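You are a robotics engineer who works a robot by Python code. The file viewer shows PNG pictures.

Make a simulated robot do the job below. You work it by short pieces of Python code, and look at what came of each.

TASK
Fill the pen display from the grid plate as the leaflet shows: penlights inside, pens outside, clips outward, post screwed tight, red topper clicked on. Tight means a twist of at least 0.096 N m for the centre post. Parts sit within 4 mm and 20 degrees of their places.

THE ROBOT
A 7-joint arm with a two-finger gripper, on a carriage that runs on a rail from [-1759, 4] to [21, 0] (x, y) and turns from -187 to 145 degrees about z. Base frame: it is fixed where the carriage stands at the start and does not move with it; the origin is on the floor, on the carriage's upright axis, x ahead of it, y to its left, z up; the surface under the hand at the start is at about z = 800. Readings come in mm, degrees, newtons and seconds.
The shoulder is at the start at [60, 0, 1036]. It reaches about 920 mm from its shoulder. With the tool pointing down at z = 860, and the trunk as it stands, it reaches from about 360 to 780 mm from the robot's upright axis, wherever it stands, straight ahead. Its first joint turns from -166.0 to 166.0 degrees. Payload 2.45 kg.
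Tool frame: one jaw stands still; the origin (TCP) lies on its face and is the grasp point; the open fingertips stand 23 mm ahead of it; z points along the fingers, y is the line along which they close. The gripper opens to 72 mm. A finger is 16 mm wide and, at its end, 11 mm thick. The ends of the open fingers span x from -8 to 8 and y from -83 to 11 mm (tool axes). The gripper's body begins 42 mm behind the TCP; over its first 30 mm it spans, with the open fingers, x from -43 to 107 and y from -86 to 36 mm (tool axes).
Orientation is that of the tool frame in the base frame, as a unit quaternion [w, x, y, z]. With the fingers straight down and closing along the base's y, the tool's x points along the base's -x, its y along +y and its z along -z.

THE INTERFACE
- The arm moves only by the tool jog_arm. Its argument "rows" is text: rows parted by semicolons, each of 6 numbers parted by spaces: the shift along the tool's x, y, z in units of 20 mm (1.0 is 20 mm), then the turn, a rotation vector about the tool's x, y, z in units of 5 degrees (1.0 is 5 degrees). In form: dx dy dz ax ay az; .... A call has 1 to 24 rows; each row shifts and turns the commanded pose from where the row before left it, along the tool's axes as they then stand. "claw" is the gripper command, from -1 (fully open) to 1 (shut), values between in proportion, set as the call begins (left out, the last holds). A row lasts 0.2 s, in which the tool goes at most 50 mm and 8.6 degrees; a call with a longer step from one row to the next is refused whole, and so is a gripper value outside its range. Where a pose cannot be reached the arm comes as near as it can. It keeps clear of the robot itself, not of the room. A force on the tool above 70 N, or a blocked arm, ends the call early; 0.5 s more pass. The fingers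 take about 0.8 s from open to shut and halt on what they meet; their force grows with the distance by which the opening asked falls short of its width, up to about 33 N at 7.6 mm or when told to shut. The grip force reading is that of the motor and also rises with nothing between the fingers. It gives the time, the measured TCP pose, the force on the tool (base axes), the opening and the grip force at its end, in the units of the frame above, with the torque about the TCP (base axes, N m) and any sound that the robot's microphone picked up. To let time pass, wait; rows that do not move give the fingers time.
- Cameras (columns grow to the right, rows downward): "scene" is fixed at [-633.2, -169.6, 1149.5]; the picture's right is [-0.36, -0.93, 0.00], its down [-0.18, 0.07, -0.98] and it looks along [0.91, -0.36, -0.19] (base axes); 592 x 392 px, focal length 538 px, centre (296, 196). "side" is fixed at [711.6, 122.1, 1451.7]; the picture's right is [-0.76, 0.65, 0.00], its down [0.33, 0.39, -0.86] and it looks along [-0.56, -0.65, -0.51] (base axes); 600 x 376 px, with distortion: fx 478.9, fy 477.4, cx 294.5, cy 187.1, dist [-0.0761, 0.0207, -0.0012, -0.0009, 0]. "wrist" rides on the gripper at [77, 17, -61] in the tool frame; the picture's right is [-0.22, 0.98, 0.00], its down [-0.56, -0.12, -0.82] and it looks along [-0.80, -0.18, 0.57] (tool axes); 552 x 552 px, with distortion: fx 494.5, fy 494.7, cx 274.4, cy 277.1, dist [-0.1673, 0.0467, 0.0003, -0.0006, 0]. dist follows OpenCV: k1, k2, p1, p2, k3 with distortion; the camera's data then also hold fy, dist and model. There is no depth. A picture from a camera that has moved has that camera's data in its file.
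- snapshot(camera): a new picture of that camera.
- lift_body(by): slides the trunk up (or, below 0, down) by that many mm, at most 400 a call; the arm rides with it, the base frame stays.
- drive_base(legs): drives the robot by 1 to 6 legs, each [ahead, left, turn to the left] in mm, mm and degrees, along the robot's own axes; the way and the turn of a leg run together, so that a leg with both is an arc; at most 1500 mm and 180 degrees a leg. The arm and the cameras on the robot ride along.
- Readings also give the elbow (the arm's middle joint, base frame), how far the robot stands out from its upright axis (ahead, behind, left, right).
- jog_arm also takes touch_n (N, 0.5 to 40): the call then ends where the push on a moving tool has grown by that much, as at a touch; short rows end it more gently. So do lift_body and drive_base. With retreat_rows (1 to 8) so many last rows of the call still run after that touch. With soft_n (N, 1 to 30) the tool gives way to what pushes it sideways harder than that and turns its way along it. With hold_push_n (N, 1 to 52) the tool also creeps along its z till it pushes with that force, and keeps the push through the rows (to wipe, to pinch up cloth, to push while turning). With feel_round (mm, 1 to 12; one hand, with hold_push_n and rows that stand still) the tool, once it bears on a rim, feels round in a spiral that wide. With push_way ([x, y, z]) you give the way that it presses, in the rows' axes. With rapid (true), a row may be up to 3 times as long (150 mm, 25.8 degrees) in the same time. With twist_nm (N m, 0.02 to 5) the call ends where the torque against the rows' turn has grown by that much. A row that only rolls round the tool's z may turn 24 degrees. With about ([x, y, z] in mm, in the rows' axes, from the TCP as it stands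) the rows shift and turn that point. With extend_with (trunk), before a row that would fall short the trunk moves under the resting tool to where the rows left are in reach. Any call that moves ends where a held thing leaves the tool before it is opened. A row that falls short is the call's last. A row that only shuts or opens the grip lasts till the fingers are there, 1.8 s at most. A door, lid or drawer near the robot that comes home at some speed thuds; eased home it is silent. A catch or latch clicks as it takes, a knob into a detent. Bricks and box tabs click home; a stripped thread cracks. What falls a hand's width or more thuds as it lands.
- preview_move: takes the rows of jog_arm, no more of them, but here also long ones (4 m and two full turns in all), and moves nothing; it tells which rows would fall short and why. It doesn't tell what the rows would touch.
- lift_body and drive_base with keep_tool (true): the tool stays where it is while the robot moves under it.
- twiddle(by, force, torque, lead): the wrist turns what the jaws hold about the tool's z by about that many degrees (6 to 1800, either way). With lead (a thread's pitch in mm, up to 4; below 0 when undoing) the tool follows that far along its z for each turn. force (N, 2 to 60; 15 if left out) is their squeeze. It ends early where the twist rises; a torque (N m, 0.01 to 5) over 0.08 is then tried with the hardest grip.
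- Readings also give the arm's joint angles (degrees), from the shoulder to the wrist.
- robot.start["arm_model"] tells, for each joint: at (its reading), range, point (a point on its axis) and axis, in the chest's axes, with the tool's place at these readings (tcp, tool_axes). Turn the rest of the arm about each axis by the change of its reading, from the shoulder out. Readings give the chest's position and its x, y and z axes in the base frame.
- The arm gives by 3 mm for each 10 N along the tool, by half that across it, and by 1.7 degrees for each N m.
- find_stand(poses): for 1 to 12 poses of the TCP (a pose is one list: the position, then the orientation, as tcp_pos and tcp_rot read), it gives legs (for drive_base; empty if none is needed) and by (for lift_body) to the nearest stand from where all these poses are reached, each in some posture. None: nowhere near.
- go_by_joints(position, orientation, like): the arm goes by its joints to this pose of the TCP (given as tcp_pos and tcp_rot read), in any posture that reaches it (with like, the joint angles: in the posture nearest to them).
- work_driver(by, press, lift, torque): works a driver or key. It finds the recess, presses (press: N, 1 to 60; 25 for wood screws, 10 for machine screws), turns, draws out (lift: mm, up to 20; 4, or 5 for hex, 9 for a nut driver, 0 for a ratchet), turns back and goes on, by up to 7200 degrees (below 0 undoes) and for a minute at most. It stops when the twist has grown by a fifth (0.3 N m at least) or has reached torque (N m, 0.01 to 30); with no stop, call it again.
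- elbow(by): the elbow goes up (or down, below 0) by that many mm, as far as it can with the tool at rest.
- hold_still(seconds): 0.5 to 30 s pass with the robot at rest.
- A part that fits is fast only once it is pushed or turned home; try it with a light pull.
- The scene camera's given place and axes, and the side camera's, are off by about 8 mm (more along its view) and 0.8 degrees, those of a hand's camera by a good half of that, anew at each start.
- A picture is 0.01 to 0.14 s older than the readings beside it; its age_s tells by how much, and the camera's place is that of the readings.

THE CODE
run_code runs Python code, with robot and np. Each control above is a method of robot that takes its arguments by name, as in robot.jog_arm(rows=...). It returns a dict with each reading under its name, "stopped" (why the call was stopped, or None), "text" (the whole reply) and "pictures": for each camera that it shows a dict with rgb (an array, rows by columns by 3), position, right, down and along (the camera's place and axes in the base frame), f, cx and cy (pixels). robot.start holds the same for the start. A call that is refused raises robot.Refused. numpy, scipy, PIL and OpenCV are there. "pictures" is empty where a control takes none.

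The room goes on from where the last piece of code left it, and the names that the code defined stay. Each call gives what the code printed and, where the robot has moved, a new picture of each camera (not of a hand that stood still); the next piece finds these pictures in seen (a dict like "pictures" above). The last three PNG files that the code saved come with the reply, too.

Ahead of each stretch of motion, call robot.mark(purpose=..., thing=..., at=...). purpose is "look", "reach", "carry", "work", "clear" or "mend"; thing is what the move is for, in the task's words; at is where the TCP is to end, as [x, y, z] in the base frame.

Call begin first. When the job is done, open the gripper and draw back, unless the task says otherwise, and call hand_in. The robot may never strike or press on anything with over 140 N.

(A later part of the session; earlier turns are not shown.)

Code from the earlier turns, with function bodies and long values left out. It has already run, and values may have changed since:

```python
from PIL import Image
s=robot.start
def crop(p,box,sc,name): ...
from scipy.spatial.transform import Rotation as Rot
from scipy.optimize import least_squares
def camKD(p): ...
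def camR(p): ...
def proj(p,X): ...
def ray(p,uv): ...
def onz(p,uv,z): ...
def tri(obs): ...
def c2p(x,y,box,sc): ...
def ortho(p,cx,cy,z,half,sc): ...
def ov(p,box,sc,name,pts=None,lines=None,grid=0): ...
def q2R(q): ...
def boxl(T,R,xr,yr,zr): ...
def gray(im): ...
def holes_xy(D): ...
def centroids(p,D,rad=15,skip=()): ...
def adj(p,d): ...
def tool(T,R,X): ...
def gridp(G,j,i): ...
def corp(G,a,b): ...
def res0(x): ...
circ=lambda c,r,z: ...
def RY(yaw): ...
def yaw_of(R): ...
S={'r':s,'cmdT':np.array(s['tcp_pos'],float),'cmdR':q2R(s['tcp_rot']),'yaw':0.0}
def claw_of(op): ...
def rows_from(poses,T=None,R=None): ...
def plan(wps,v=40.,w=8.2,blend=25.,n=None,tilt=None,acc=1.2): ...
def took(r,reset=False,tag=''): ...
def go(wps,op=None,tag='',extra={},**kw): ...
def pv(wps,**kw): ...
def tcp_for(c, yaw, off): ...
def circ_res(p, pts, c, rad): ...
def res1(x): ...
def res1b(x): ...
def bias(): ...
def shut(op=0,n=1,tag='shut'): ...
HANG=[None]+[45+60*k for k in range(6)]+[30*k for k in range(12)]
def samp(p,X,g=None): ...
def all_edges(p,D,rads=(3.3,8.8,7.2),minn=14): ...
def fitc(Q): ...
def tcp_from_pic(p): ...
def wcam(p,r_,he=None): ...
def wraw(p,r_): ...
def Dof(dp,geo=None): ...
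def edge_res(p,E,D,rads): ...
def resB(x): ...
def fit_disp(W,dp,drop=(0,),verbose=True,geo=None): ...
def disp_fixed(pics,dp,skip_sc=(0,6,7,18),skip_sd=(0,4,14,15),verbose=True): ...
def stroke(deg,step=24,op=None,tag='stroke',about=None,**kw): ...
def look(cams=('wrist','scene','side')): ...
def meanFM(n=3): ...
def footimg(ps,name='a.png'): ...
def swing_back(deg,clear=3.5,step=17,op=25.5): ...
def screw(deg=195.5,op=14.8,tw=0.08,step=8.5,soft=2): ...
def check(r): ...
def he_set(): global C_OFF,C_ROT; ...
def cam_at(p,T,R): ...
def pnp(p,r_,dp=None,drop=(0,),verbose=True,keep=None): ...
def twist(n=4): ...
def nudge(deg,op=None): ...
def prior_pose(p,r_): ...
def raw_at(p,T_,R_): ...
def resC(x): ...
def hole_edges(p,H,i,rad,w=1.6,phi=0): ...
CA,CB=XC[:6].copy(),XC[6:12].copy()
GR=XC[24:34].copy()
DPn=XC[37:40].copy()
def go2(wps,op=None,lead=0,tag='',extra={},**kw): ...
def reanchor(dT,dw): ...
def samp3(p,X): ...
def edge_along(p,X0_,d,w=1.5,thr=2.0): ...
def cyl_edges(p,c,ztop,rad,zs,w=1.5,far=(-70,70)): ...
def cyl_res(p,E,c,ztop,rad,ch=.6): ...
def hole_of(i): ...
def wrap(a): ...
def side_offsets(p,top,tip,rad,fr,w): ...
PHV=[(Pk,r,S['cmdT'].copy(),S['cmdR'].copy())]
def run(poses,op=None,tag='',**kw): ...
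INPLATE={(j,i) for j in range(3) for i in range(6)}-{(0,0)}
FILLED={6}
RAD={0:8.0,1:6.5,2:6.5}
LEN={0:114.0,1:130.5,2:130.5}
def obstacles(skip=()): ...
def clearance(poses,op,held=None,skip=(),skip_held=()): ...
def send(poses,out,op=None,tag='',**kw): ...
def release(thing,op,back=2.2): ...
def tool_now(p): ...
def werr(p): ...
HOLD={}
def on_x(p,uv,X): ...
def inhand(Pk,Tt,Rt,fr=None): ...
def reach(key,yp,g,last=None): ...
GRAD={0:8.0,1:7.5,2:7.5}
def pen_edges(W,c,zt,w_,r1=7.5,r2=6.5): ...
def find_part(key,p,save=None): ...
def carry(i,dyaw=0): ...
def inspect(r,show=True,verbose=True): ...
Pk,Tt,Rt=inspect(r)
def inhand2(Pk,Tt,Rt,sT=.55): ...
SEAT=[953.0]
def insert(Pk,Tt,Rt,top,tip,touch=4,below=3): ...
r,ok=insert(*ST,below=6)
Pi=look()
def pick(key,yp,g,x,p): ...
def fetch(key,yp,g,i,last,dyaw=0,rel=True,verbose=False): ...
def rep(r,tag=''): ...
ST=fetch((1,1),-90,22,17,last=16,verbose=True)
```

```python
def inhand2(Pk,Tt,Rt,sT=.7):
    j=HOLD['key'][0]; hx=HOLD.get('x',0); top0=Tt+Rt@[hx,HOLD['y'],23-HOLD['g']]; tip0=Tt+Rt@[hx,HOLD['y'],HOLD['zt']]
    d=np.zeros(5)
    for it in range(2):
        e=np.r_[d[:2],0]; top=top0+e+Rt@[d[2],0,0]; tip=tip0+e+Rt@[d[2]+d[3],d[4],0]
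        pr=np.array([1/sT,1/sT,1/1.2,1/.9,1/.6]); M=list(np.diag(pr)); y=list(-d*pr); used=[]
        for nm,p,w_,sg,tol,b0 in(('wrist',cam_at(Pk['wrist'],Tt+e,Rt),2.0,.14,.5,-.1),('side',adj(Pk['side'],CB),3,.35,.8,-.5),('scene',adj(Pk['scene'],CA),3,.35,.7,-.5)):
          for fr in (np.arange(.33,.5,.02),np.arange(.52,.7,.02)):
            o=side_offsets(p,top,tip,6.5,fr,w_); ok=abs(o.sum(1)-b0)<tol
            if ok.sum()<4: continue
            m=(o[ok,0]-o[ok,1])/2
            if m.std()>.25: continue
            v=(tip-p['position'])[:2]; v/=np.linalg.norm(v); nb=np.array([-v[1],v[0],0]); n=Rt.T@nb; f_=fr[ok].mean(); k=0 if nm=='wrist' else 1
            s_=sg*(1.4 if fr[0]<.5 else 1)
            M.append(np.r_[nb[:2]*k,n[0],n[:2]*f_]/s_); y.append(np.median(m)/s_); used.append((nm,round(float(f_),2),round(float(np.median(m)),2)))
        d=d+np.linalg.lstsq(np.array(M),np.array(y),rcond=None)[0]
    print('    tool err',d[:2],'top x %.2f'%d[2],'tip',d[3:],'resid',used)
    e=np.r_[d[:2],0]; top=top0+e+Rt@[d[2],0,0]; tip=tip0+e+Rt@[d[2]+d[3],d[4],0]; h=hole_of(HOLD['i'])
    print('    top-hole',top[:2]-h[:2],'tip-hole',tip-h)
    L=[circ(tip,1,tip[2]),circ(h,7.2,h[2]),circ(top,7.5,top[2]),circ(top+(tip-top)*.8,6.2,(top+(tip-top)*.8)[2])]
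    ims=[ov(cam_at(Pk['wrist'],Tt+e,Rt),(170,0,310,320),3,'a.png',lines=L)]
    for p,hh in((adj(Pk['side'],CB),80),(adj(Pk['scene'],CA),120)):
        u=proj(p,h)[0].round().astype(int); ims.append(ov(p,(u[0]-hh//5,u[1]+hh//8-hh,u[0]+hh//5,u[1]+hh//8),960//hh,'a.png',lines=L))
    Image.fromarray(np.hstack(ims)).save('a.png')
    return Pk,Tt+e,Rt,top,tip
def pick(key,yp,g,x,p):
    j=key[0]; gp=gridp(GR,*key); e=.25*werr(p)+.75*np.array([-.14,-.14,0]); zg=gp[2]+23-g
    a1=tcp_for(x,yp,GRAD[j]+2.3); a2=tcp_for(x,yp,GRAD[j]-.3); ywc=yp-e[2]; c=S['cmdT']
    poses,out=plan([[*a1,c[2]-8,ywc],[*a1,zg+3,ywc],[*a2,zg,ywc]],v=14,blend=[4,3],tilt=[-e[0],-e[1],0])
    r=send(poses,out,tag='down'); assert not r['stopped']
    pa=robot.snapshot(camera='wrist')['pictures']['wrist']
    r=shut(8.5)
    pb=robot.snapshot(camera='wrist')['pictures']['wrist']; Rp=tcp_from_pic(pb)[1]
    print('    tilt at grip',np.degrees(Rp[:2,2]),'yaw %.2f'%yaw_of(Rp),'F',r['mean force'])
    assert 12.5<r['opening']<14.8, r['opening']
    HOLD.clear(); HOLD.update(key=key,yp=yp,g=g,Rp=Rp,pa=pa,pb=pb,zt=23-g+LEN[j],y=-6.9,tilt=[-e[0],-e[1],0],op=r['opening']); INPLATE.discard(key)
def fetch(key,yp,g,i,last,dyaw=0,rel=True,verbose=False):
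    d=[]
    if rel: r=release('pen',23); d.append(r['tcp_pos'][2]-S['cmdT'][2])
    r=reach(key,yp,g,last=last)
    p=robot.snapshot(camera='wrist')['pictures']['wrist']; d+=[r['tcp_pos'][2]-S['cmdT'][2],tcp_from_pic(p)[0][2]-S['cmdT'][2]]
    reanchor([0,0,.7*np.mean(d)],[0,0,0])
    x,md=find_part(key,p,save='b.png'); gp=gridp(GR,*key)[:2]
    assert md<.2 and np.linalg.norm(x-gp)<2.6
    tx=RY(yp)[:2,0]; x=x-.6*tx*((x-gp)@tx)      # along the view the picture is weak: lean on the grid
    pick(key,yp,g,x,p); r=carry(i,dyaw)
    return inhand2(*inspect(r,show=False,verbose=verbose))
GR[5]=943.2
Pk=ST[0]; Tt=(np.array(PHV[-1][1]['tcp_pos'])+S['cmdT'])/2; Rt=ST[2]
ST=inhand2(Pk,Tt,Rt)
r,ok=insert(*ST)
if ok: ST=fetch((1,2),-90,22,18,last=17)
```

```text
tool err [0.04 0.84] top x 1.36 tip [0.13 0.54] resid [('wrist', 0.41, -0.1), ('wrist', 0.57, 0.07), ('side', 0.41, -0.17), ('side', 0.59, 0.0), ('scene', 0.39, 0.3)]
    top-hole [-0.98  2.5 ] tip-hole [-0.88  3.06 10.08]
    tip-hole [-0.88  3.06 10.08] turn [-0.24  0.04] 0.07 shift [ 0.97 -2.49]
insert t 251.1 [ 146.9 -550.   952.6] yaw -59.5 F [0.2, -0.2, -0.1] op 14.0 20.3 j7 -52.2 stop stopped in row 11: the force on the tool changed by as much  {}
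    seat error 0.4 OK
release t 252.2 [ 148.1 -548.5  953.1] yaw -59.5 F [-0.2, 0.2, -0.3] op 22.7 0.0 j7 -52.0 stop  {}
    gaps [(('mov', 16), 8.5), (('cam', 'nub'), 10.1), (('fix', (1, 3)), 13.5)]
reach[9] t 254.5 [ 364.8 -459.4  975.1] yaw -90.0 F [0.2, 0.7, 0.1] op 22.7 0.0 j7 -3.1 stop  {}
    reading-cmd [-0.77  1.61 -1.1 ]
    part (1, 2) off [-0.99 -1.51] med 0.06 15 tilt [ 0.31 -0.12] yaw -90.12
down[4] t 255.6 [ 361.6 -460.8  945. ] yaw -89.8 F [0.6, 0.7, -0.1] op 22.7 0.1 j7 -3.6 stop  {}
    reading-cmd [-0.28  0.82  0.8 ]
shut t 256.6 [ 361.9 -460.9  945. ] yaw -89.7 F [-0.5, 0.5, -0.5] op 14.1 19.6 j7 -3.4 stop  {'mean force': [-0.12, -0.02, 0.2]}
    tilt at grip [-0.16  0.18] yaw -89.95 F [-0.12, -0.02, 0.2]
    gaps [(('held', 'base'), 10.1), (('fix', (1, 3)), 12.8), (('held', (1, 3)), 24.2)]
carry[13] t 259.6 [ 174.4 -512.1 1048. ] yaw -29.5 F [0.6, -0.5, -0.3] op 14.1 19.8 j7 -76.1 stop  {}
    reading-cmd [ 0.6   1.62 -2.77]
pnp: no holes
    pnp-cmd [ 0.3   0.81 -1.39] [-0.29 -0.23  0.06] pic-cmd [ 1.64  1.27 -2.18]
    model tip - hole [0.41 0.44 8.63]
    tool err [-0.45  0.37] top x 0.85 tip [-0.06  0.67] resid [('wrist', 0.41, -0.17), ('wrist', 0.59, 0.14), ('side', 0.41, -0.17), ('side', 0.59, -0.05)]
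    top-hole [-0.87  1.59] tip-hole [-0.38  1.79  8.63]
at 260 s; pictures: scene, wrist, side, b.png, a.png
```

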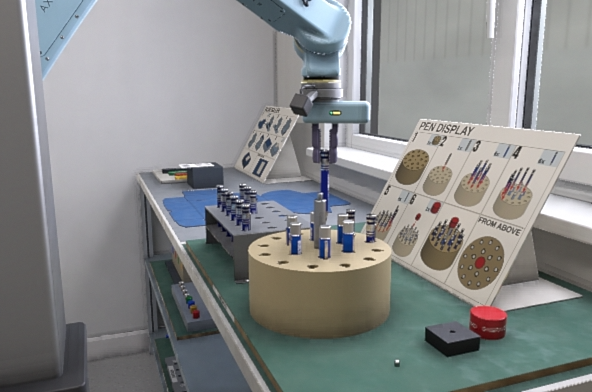

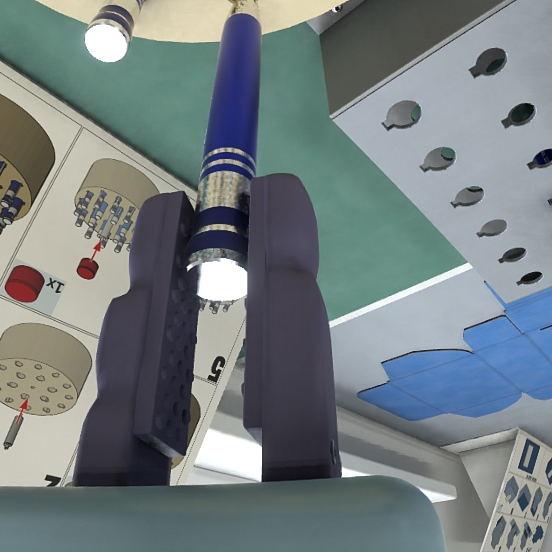

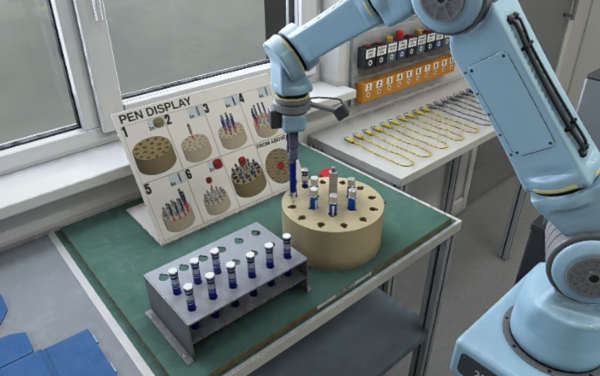

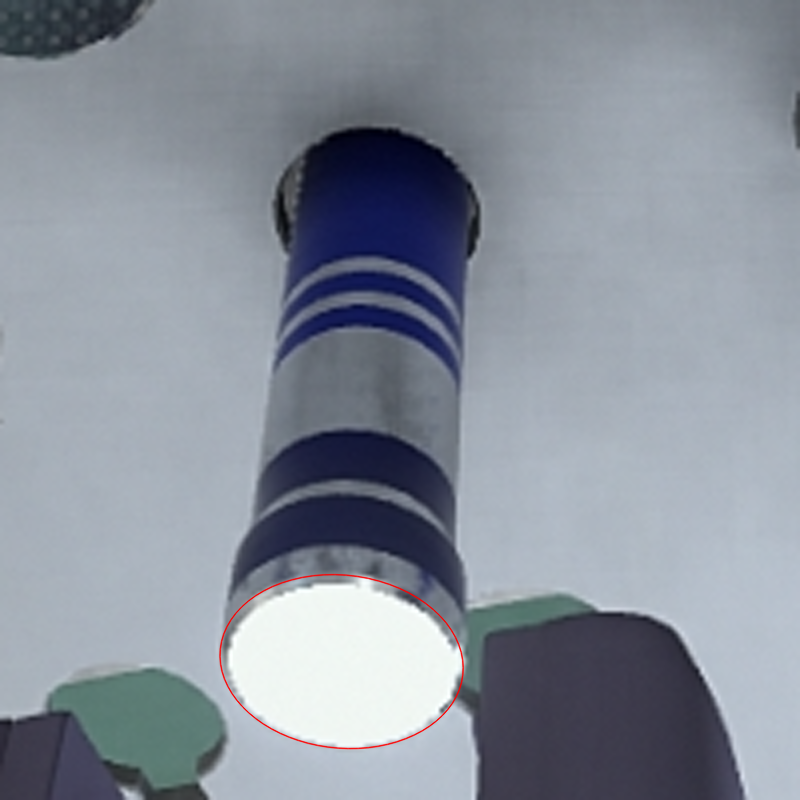

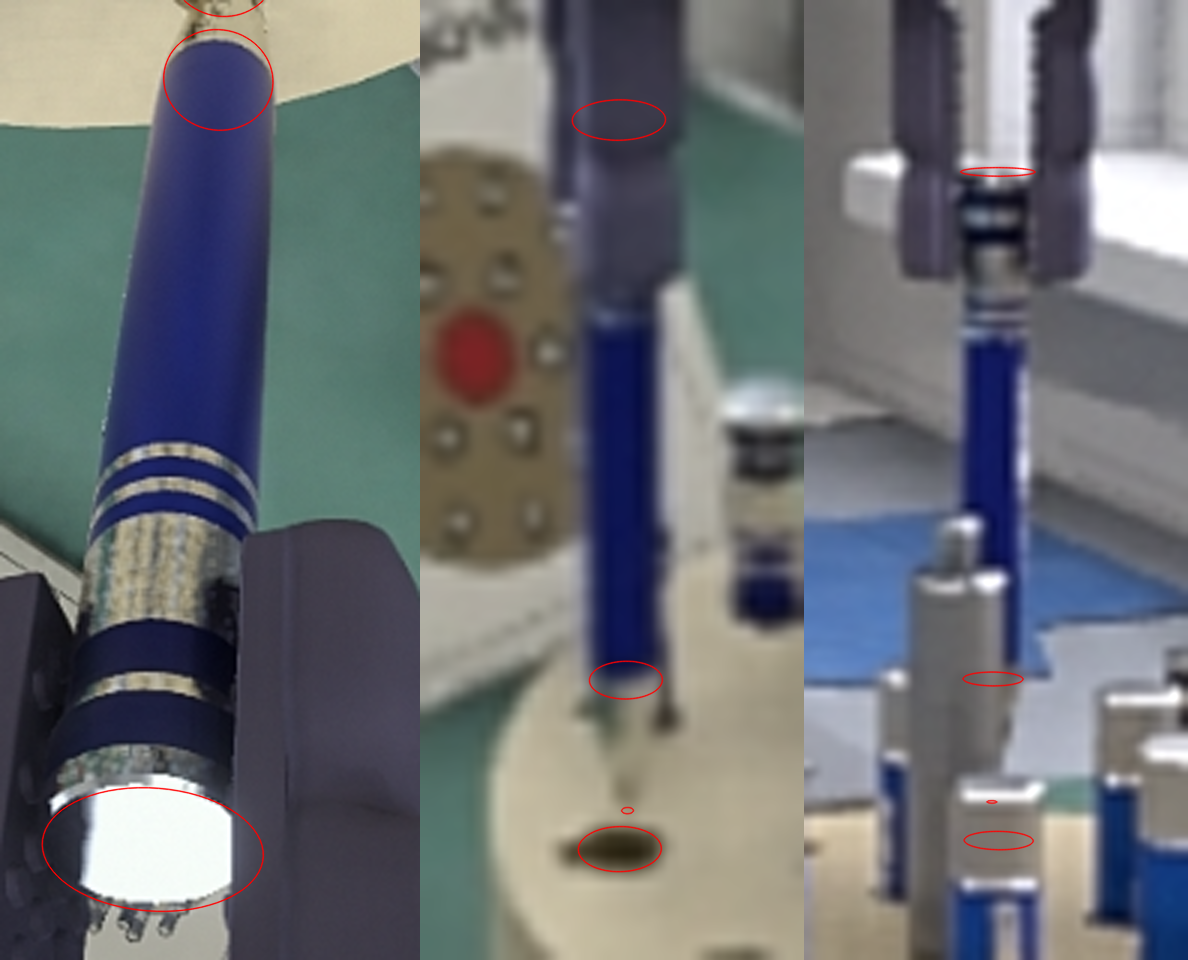

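```python
r,ok=insert(*ST)
reanchor([0,1.0,0],[0,0,0])
if ok: ST=fetch((1,3),-90,22,7,last=18)
```

```text
tip-hole [-0.38  1.79  8.63] turn [-0.08  0.21] -0.02 shift [ 0.88 -1.59]
insert t 264.7 [ 176.1 -515.4  952.4] yaw -29.3 F [-0.3, -1.4, 0.7] op 14.1 20.1 j7 -73.4 stop stopped in row 11: the force on the tool changed by as much  {}
    seat error 0.2 OK
release t 265.6 [ 175.5 -513.4  954.6] yaw -29.3 F [0.5, 0.7, 0.4] op 22.7 0.0 j7 -73.3 stop  {}
    gaps [(('mov', 17), 8.4), (('cam', 'nub'), 9.8), (('fix', (1, 4)), 13.5)]
reach[11] t 268.4 [ 404.9 -461.3  977.9] yaw -89.8 F [0.2, 0.0, 0.4] op 22.7 0.2 j7 -1.2 stop  {}
    reading-cmd [-0.65 -0.29  1.7 ]
    part (1, 3) off [ 0.24 -0.43] med 0.05 15 tilt [ 0.24 -0.49] yaw -90.02
down[4] t 269.6 [ 403.6 -460.9  942.9] yaw -90.0 F [0.1, 0.7, -0.2] op 22.7 0.1 j7 -1.4 stop  {}
    reading-cmd [ 0.51  0.29 -1.3 ]
shut t 270.7 [ 403.5 -460.9  943.1] yaw -90.0 F [0.2, -0.7, -0.3] op 13.7 19.5 j7 -1.4 stop  {'mean force': [-0.41, 0.02, -0.09]}
    tilt at grip [0.05 0.06] yaw -89.94 F [-0.41, 0.02, -0.09]
    gaps [(('held', 'base'), 10.0), (('fix', (1, 4)), 11.6), (('held', (1, 4)), 23.0)]
carry[17] t 274.6 [ 181.7 -469.5 1051.8] yaw 0.6 F [-0.1, 0.3, -0.6] op 13.7 19.4 j7 -100.2 stop  {}
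    reading-cmd [0.18 0.36 1.03]
pnp: no holes
    pnp-cmd [0.09 0.18 0.51] [-0.14 -0.26 -0.08] pic-cmd [ 1.28 -0.69 -0.57]
    model tip - hole [ 0.29  0.38 10.5 ]
    tool err [0.18 0.17] top x 1.19 tip [ 0.4  -0.59] resid [('wrist', 0.41, -0.15), ('wrist', 0.55, -0.31), ('side', 0.38, 0.02), ('scene', 0.41, -0.05), ('scene', 0.6, 0.02)]
    top-hole [-0.92  0.34] tip-hole [-1.11 -0.05 10.5 ]
at 275 s; pictures: scene, wrist, side, b.png, a.png
```

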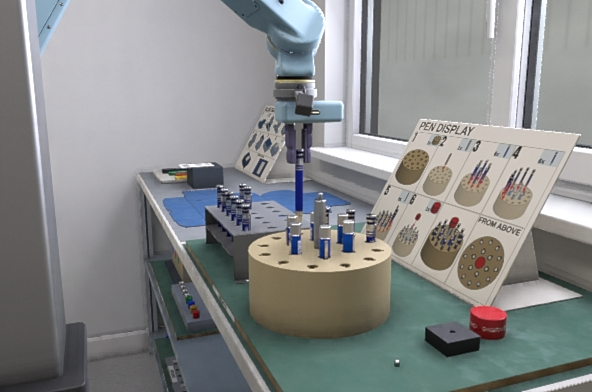

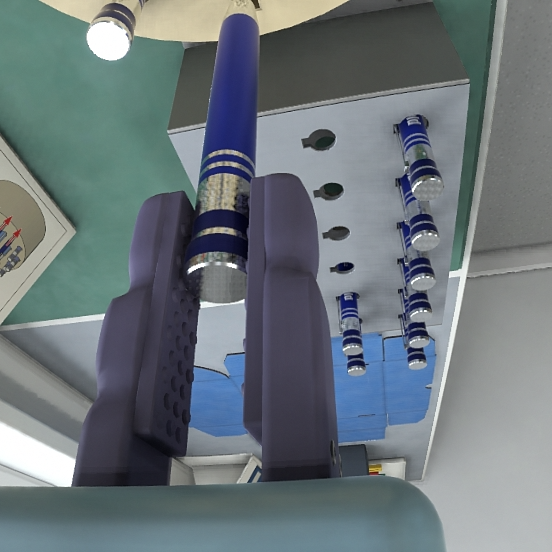

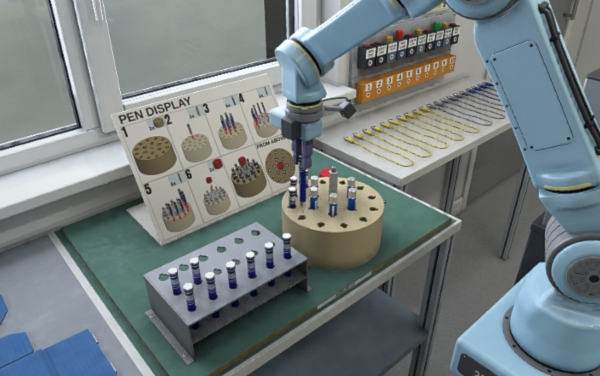

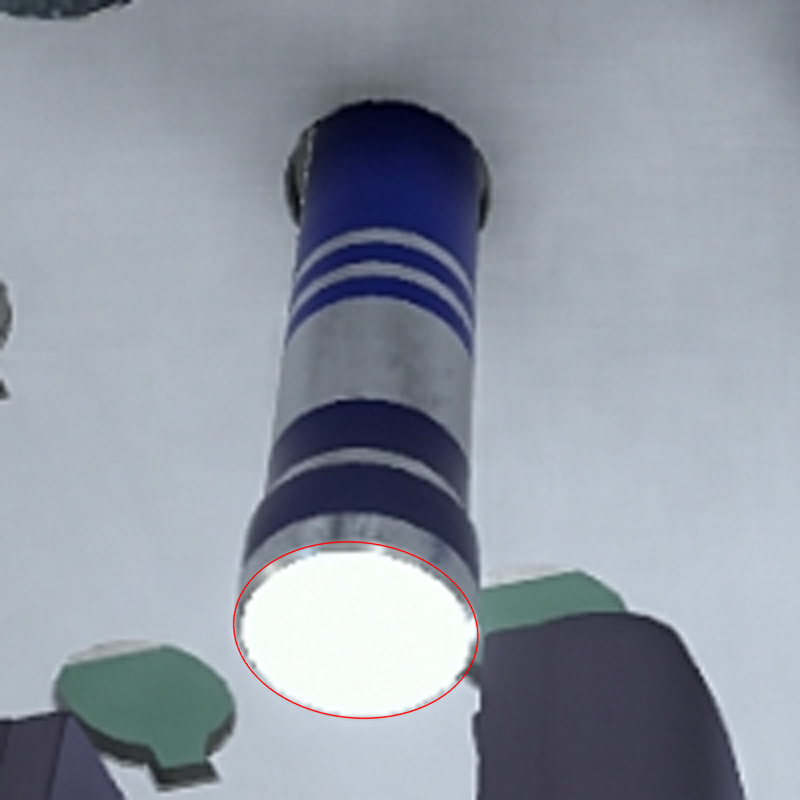

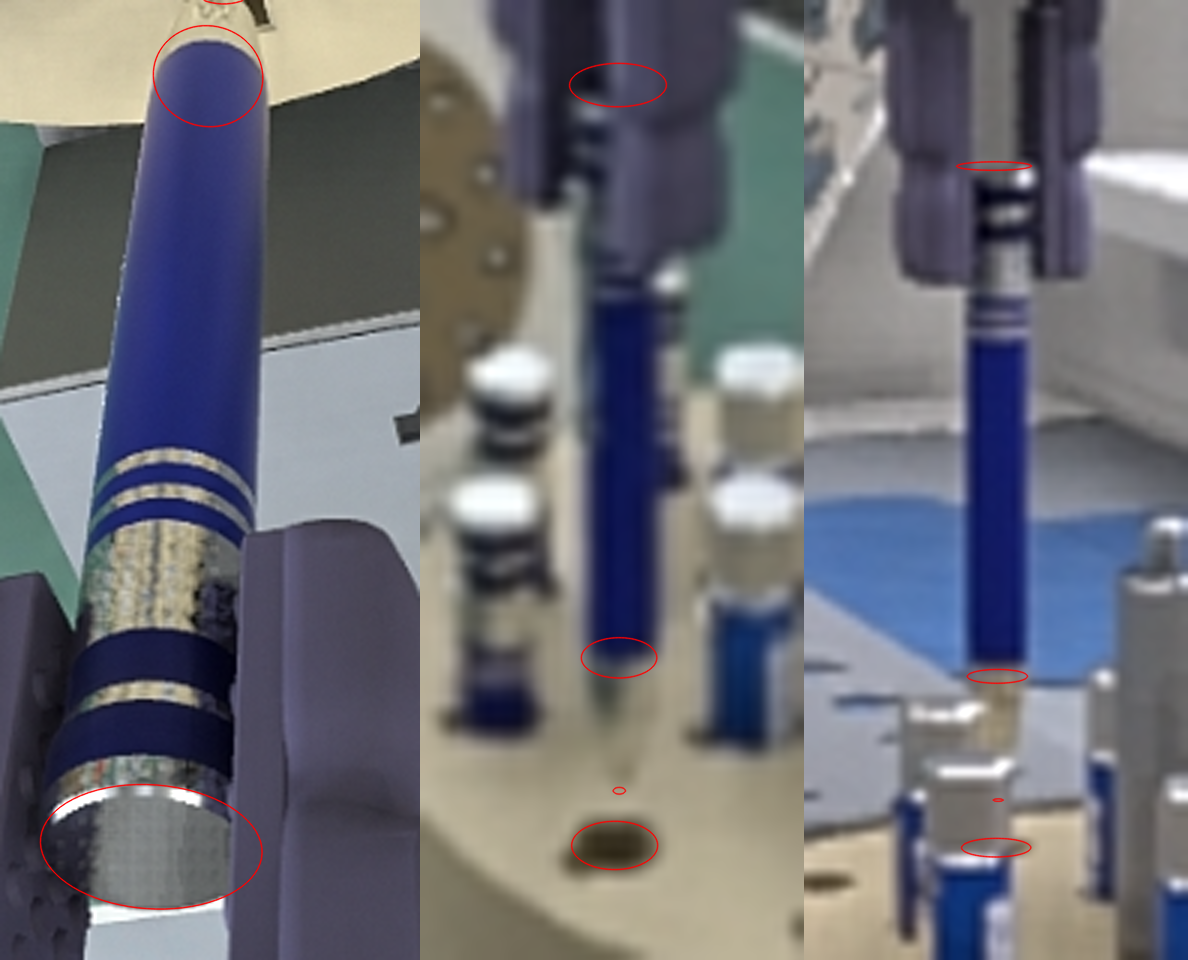

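```python
_pick=pick
def pick(*a): _pick(*a); HOLD['x']=0.8
r,ok=insert(*ST)
if ok: ST=fetch((1,4),-90,22,8,last=7)
```

```text
tip-hole [-1.11 -0.05 10.5 ] turn [ 0.17 -0.08] 0.14 shift [ 0.9  -0.34]
insert t 279.5 [ 181.7 -471.6  951. ] yaw 0.5 F [-0.1, 0.5, -0.3] op 13.7 19.3 j7 -98.7 stop stopped in row 11: the force on the tool changed by as much  {}
    seat error -1.2 OK
release t 280.6 [ 181.8 -469.6  952.5] yaw 0.5 F [0.5, 0.0, -0.3] op 22.9 0.1 j7 -98.6 stop  {}
    gaps [(('cam', 'nub'), 8.0), (('mov', 18), 8.1), (('fix', (1, 5)), 13.5)]
reach[14] t 284.0 [ 444.9 -460.9  977.5] yaw -90.2 F [-0.4, -0.1, 0.7] op 22.9 0.1 j7 -1.1 stop  {}
    reading-cmd [-0.63  0.11  1.3 ]
    part (1, 4) off [ 0.03 -1.01] med 0.06 15 tilt [ 0.07 -0.22] yaw -90.18
down[4] t 285.1 [ 442.9 -461.8  944.4] yaw -90.0 F [-0.5, 0.1, 0.0] op 22.9 0.0 j7 -1.9 stop  {}
    reading-cmd [ 0.04 -0.38  0.2 ]
shut t 286.1 [ 442.8 -461.7  944.4] yaw -90.0 F [0.2, 0.0, 0.6] op 14.2 19.7 j7 -1.9 stop  {'mean force': [-0.02, 0.09, -0.03]}
    tilt at grip [-0.05 -0.26] yaw -90.09 F [-0.02, 0.09, -0.03]
    gaps [(('held', 'base'), 9.8), (('fix', (1, 5)), 11.8), (('held', (1, 5)), 23.2)]
carry[16] t 289.7 [ 165.1 -428.4 1050.3] yaw 30.4 F [0.2, -0.9, 0.0] op 14.2 19.7 j7 -128.6 stop  {}
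    reading-cmd [-1.87 -0.78 -0.47]
pnp: no holes
    pnp-cmd [-0.93 -0.39 -0.24] [-0.1  -0.27 -0.23] pic-cmd [-0.94  0.26 -0.55]
    model tip - hole [-0.61 -0.26  9.76]
    tool err [0.01 0.5 ] top x 0.88 tip [ 0.09 -0.28] resid [('wrist', 0.41, -0.12), ('side', 0.4, -0.1), ('scene', 0.41, -0.05), ('scene', 0.6, 0.1)]
    top-hole [-1.71 -0.34] tip-hole [-1.3  -0.49  9.76]
at 290 s; pictures: scene, wrist, side, b.png, a.png
```

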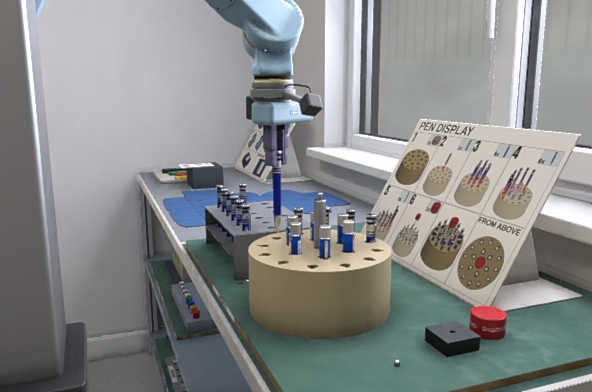

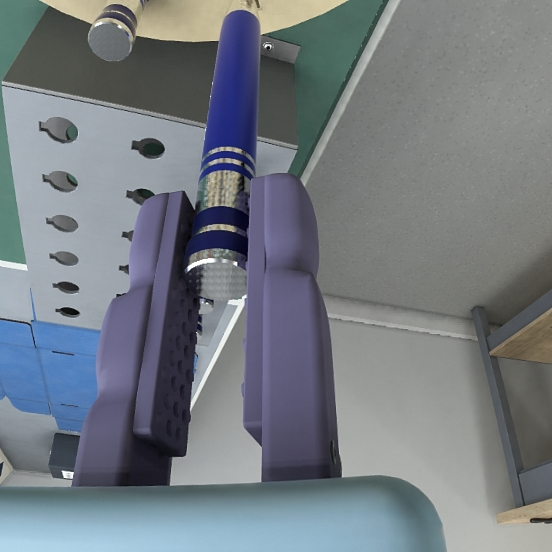

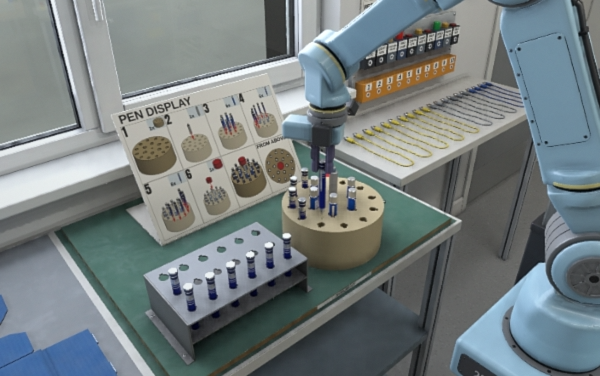

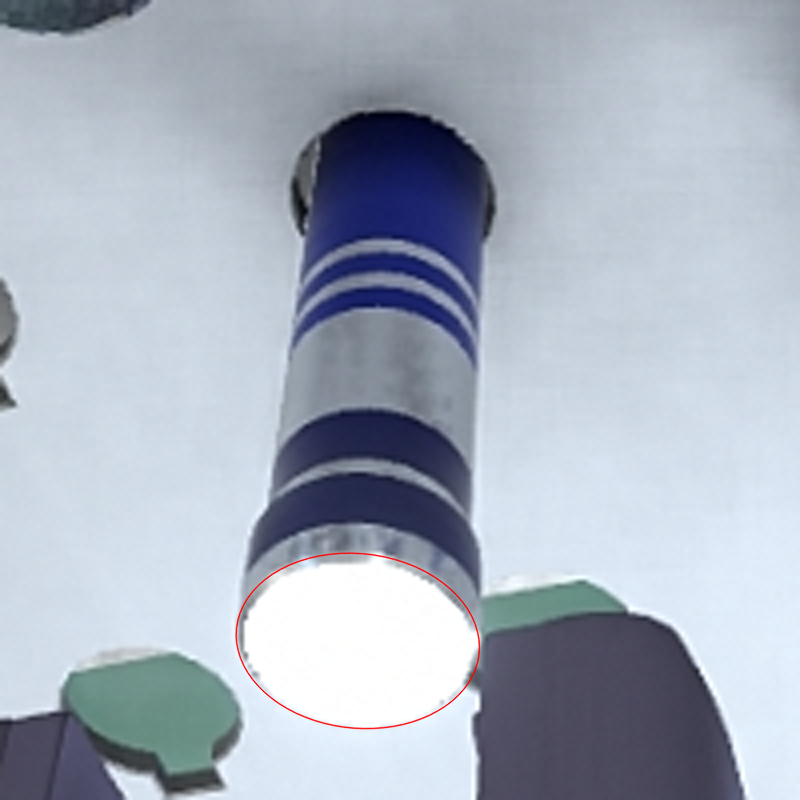

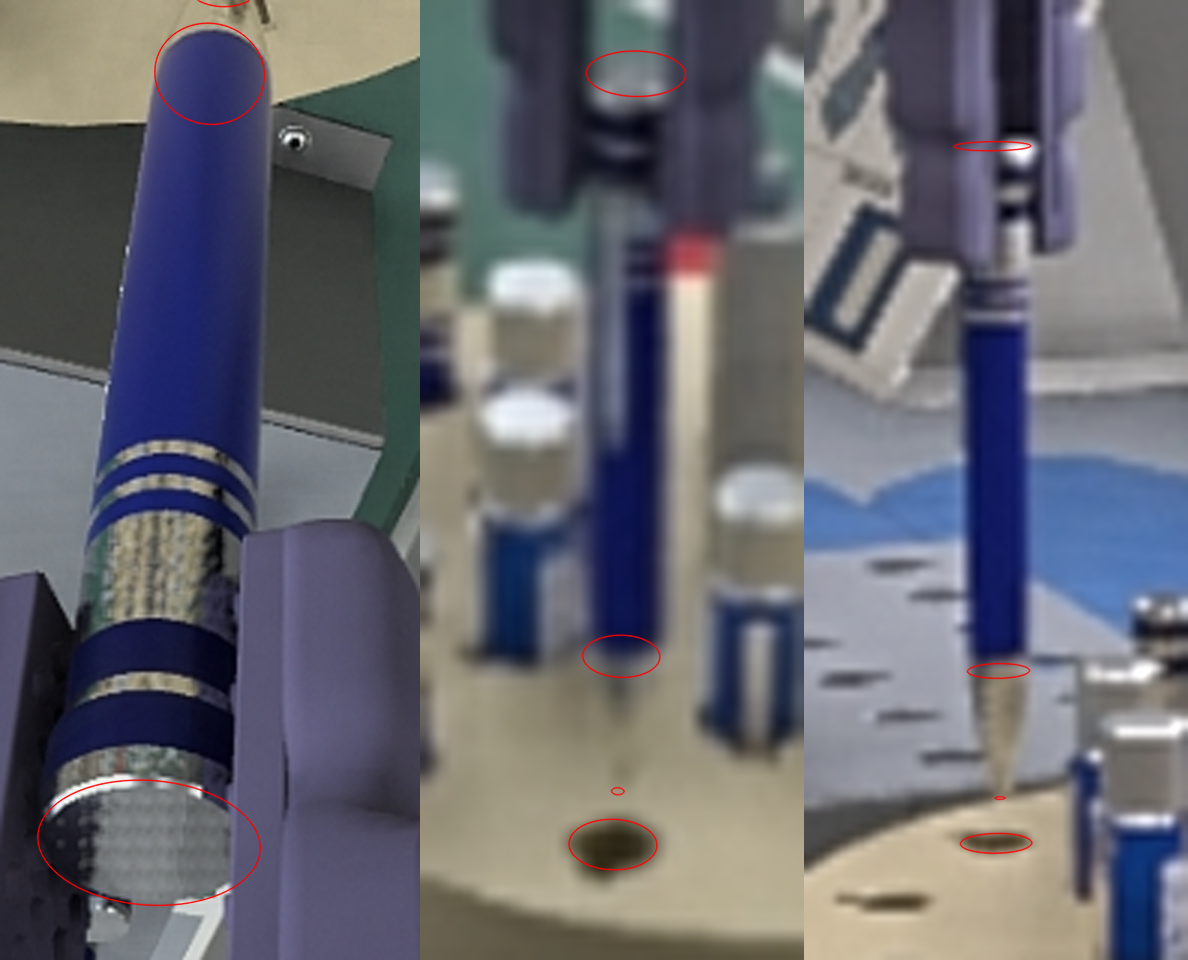

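```python
r,ok=insert(*ST)
h=hole_of(9); print(robot.preview_move(rows=rows_from([([S['cmdT'][0],S['cmdT'][1],1060],S['cmdR']),([*tcp_for(h,60.4,7),1100],RY(60.4)),([*tcp_for(h,60.4,7),950],RY(60.4))]))['text'])
if ok: ST=fetch((1,5),-90,22,9,last=8)
```

```text
tip-hole [-1.3  -0.49  9.76] turn [0.06 0.18] 0.14 shift [1.7  0.33]
insert t 294.8 [ 167.6 -428.3  952.8] yaw 30.7 F [0.7, 1.1, 0.8] op 14.2 19.6 j7 -128.0 stop stopped in row 11: the force on the tool changed by as much  {}
    seat error 0.6 OK
every row is in reach
release t 295.7 [ 167.3 -426.2  954.3] yaw 30.7 F [-0.1, 0.1, 0.1] op 23.0 0.1 j7 -128.0 stop  {}
    gaps [(('mov', 7), 7.7), (('cam', 'nub'), 9.8), (('cam', 'post'), 20.7)]
reach[13] t 298.9 [ 484.5 -462.6  976.9] yaw -90.0 F [0.1, -0.4, 0.8] op 23.0 0.0 j7 -3.7 stop  {}
    reading-cmd [-1.01 -1.59  0.7 ]
    part (1, 5) off [0.59 0.21] med 0.05 15 tilt [-0.09 -0.09] yaw -90.07
down[4] t 299.9 [ 482.7 -462.1  944.1] yaw -90.0 F [0.2, -1.0, 0.3] op 23.0 0.0 j7 -3.5 stop  {}
    reading-cmd [-0.7  -1.17 -0.1 ]
shut t 301.0 [ 482.9 -462.8  944.9] yaw -89.8 F [-0.6, -0.6, 0.0] op 14.1 19.7 j7 -3.5 stop  {'mean force': [-0.16, -0.02, 0.15]}
    tilt at grip [-0.03 -0.15] yaw -89.97 F [-0.16, -0.02, 0.15]
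    gaps [(('held', 'base'), 9.6), (('held', 8), 15.0), (('held', (2, 0)), 22.8)]
carry[19] t 305.3 [ 131.9 -399.2 1051.4] yaw 60.4 F [0.1, 0.0, -0.3] op 14.1 19.4 j7 -161.5 stop  {}
    reading-cmd [-0.66 -0.49  0.63]
pnp: no holes
    pnp-cmd [-0.33 -0.24  0.31] [-0.16 -0.06 -0.26] pic-cmd [-0.16  0.08 -0.02]
    model tip - hole [-0.39 -0.33 10.31]
    tool err [-0.08 -0.25] top x 0.85 tip [ 0.33 -0.11] resid [('wrist', 0.4, 0.0), ('wrist', 0.58, -0.06), ('scene', 0.41, 0.01), ('scene', 0.6, -0.07)]
    top-hole [-0.85 -1.27] tip-hole [-0.97 -1.67 10.31]
at 305 s; pictures: scene, wrist, side, b.png, a.png
```

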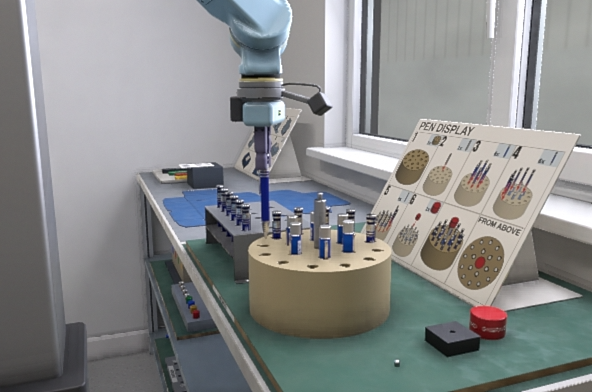

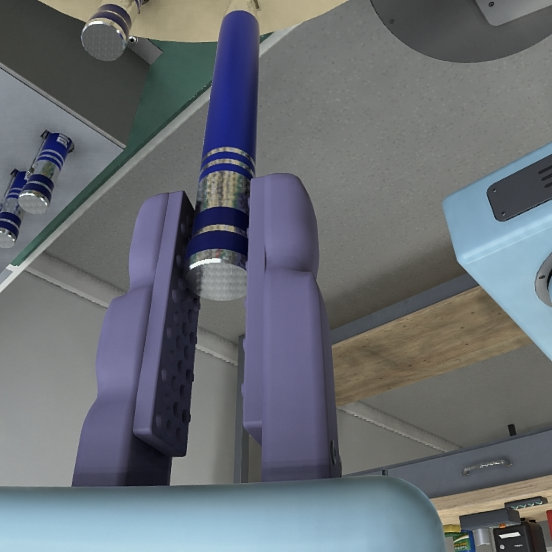

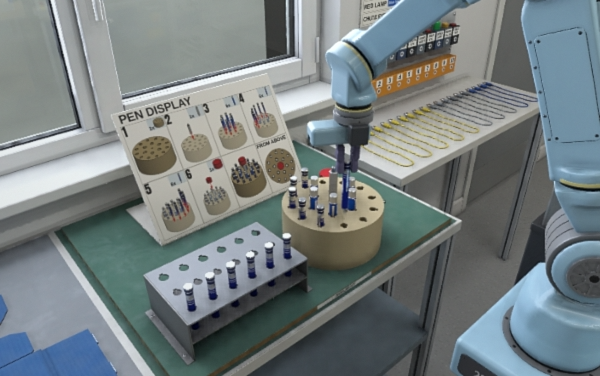

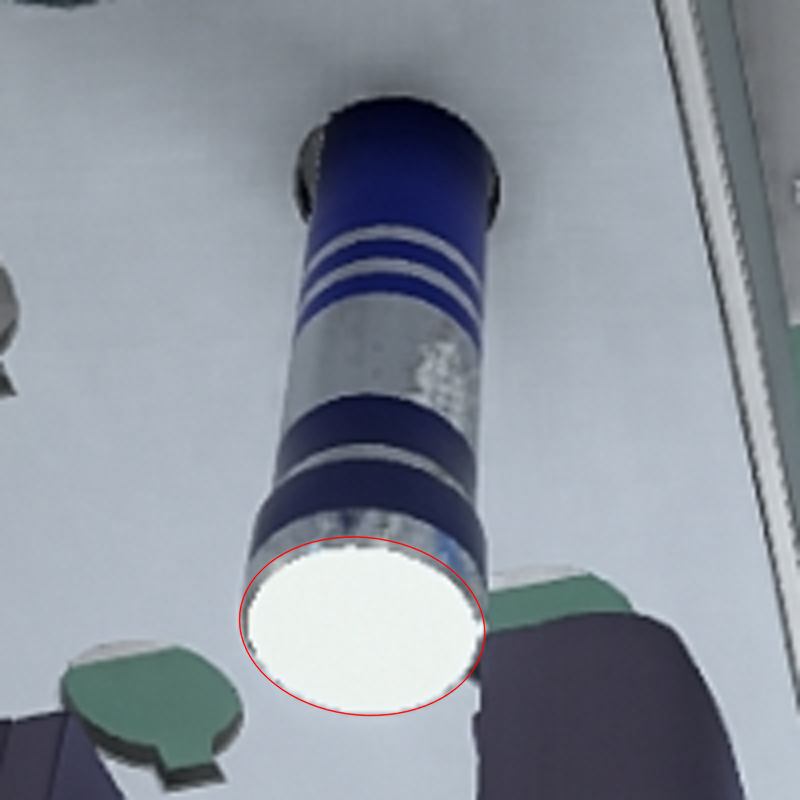

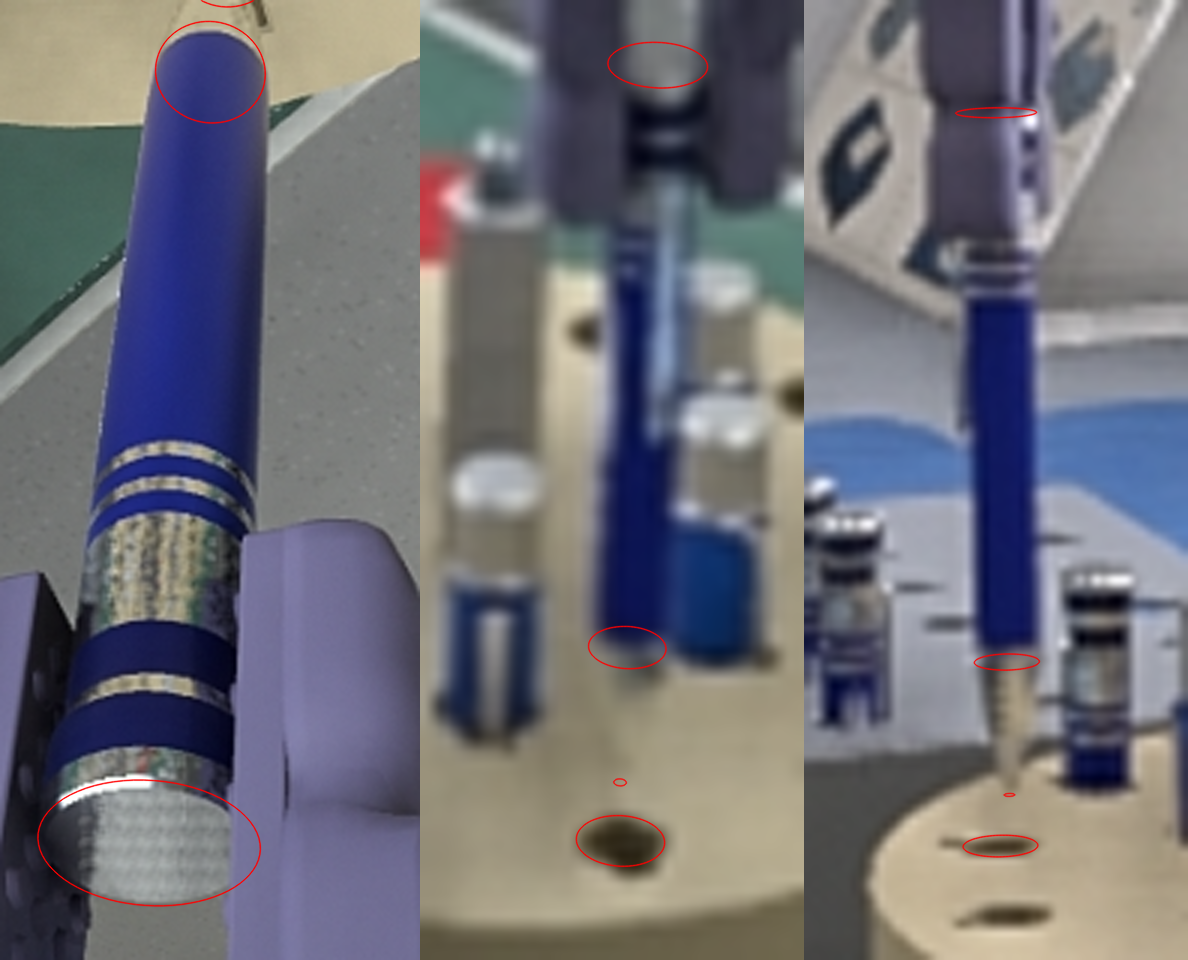

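```python
def pick(*a): _pick(*a); HOLD['x']=1.4 if a[1]<-40 else 0.7
r,ok=insert(*ST)
if ok: ST=fetch((2,0),0,13,10,last=9)
```

```text
tip-hole [-0.97 -1.67 10.31] turn [ 0.17 -0.05] 0.29 shift [0.83 1.24]
insert t 310.3 [ 131.6 -399.3  953. ] yaw 60.7 F [0.3, 0.3, 0.2] op 14.1 19.7 j7 -157.8 stop stopped in row 11: the force on the tool changed by as much  {}
    seat error 0.8 OK
release t 311.3 [ 131.1 -397.9  953.5] yaw 60.7 F [1.5, 0.8, -0.9] op 22.6 0.1 j7 -158.0 stop  {}
    gaps [(('mov', 8), 7.4), (('cam', 'nub'), 9.7), (('cam', 'post'), 20.6)]
    gaps [(('mov', 8), 8.3), (('cam', 'nub'), 9.4), (('cam', 'post'), 20.2)]
reach[11] t 314.1 [ 274.3 -403.9  974.9] yaw 0.3 F [0.1, 0.4, 1.0] op 22.6 0.1 j7 -89.0 stop  {}
    reading-cmd [-1.42 -0.79 -1.3 ]
    part (2, 0) off [1.31 1.87] med 0.12 15 tilt [ 0.03 -0.21] yaw 0.06
down[2] t 314.9 [ 274.6 -404.   953.3] yaw 0.5 F [0.8, 0.1, 0.3] op 22.6 0.1 j7 -89.1 stop  {}
    reading-cmd [-1.64 -0.06  0.1 ]
shut t 315.8 [ 274.5 -404.2  953.4] yaw 0.0 F [0.0, -0.4, 0.2] op 14.0 20.4 j7 -88.8 stop  {'mean force': [0.15, -0.11, -0.01]}
    tilt at grip [ 0.06 -0.2 ] yaw -0.13 F [0.15, -0.11, -0.01]
    gaps [(('held', 'base'), 9.6), (('held', 9), 13.0), (('held', 8), 21.8)]
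carry[21] t 320.5 [  93.6 -399.  1060.1] yaw -179.4 F [-0.4, -0.7, -0.9] op 14.0 19.6 j7 46.6 stop  {}
    reading-cmd [-0.96 -0.46  0.33]
pnp [  93.11 -398.65 1059.89] yaw -179.60 [ 0.15 -0.3 ] corr [-0.96  0.12 -0.04  0.01  0.02 -0.01] [11, 12, 14] rms 0.09
    pnp-cmd [-1.44 -0.11  0.12] [-0.47 -0.28 -0.  ] pic-cmd [-3.29 -0.05  0.12]
    model tip - hole [-1.07 -0.85 10.09]
    tool err [0.1  0.31] top x -2.10 tip [-0.76  1.04] resid [('wrist', 0.64, 0.07), ('scene', 0.4, -0.05), ('scene', 0.55, 0.14)]
    top-hole [-3.42  0.13] tip-hole [-3.83 -1.6  10.09]
at 320 s; pictures: scene, wrist, side, b.png, a.png
```

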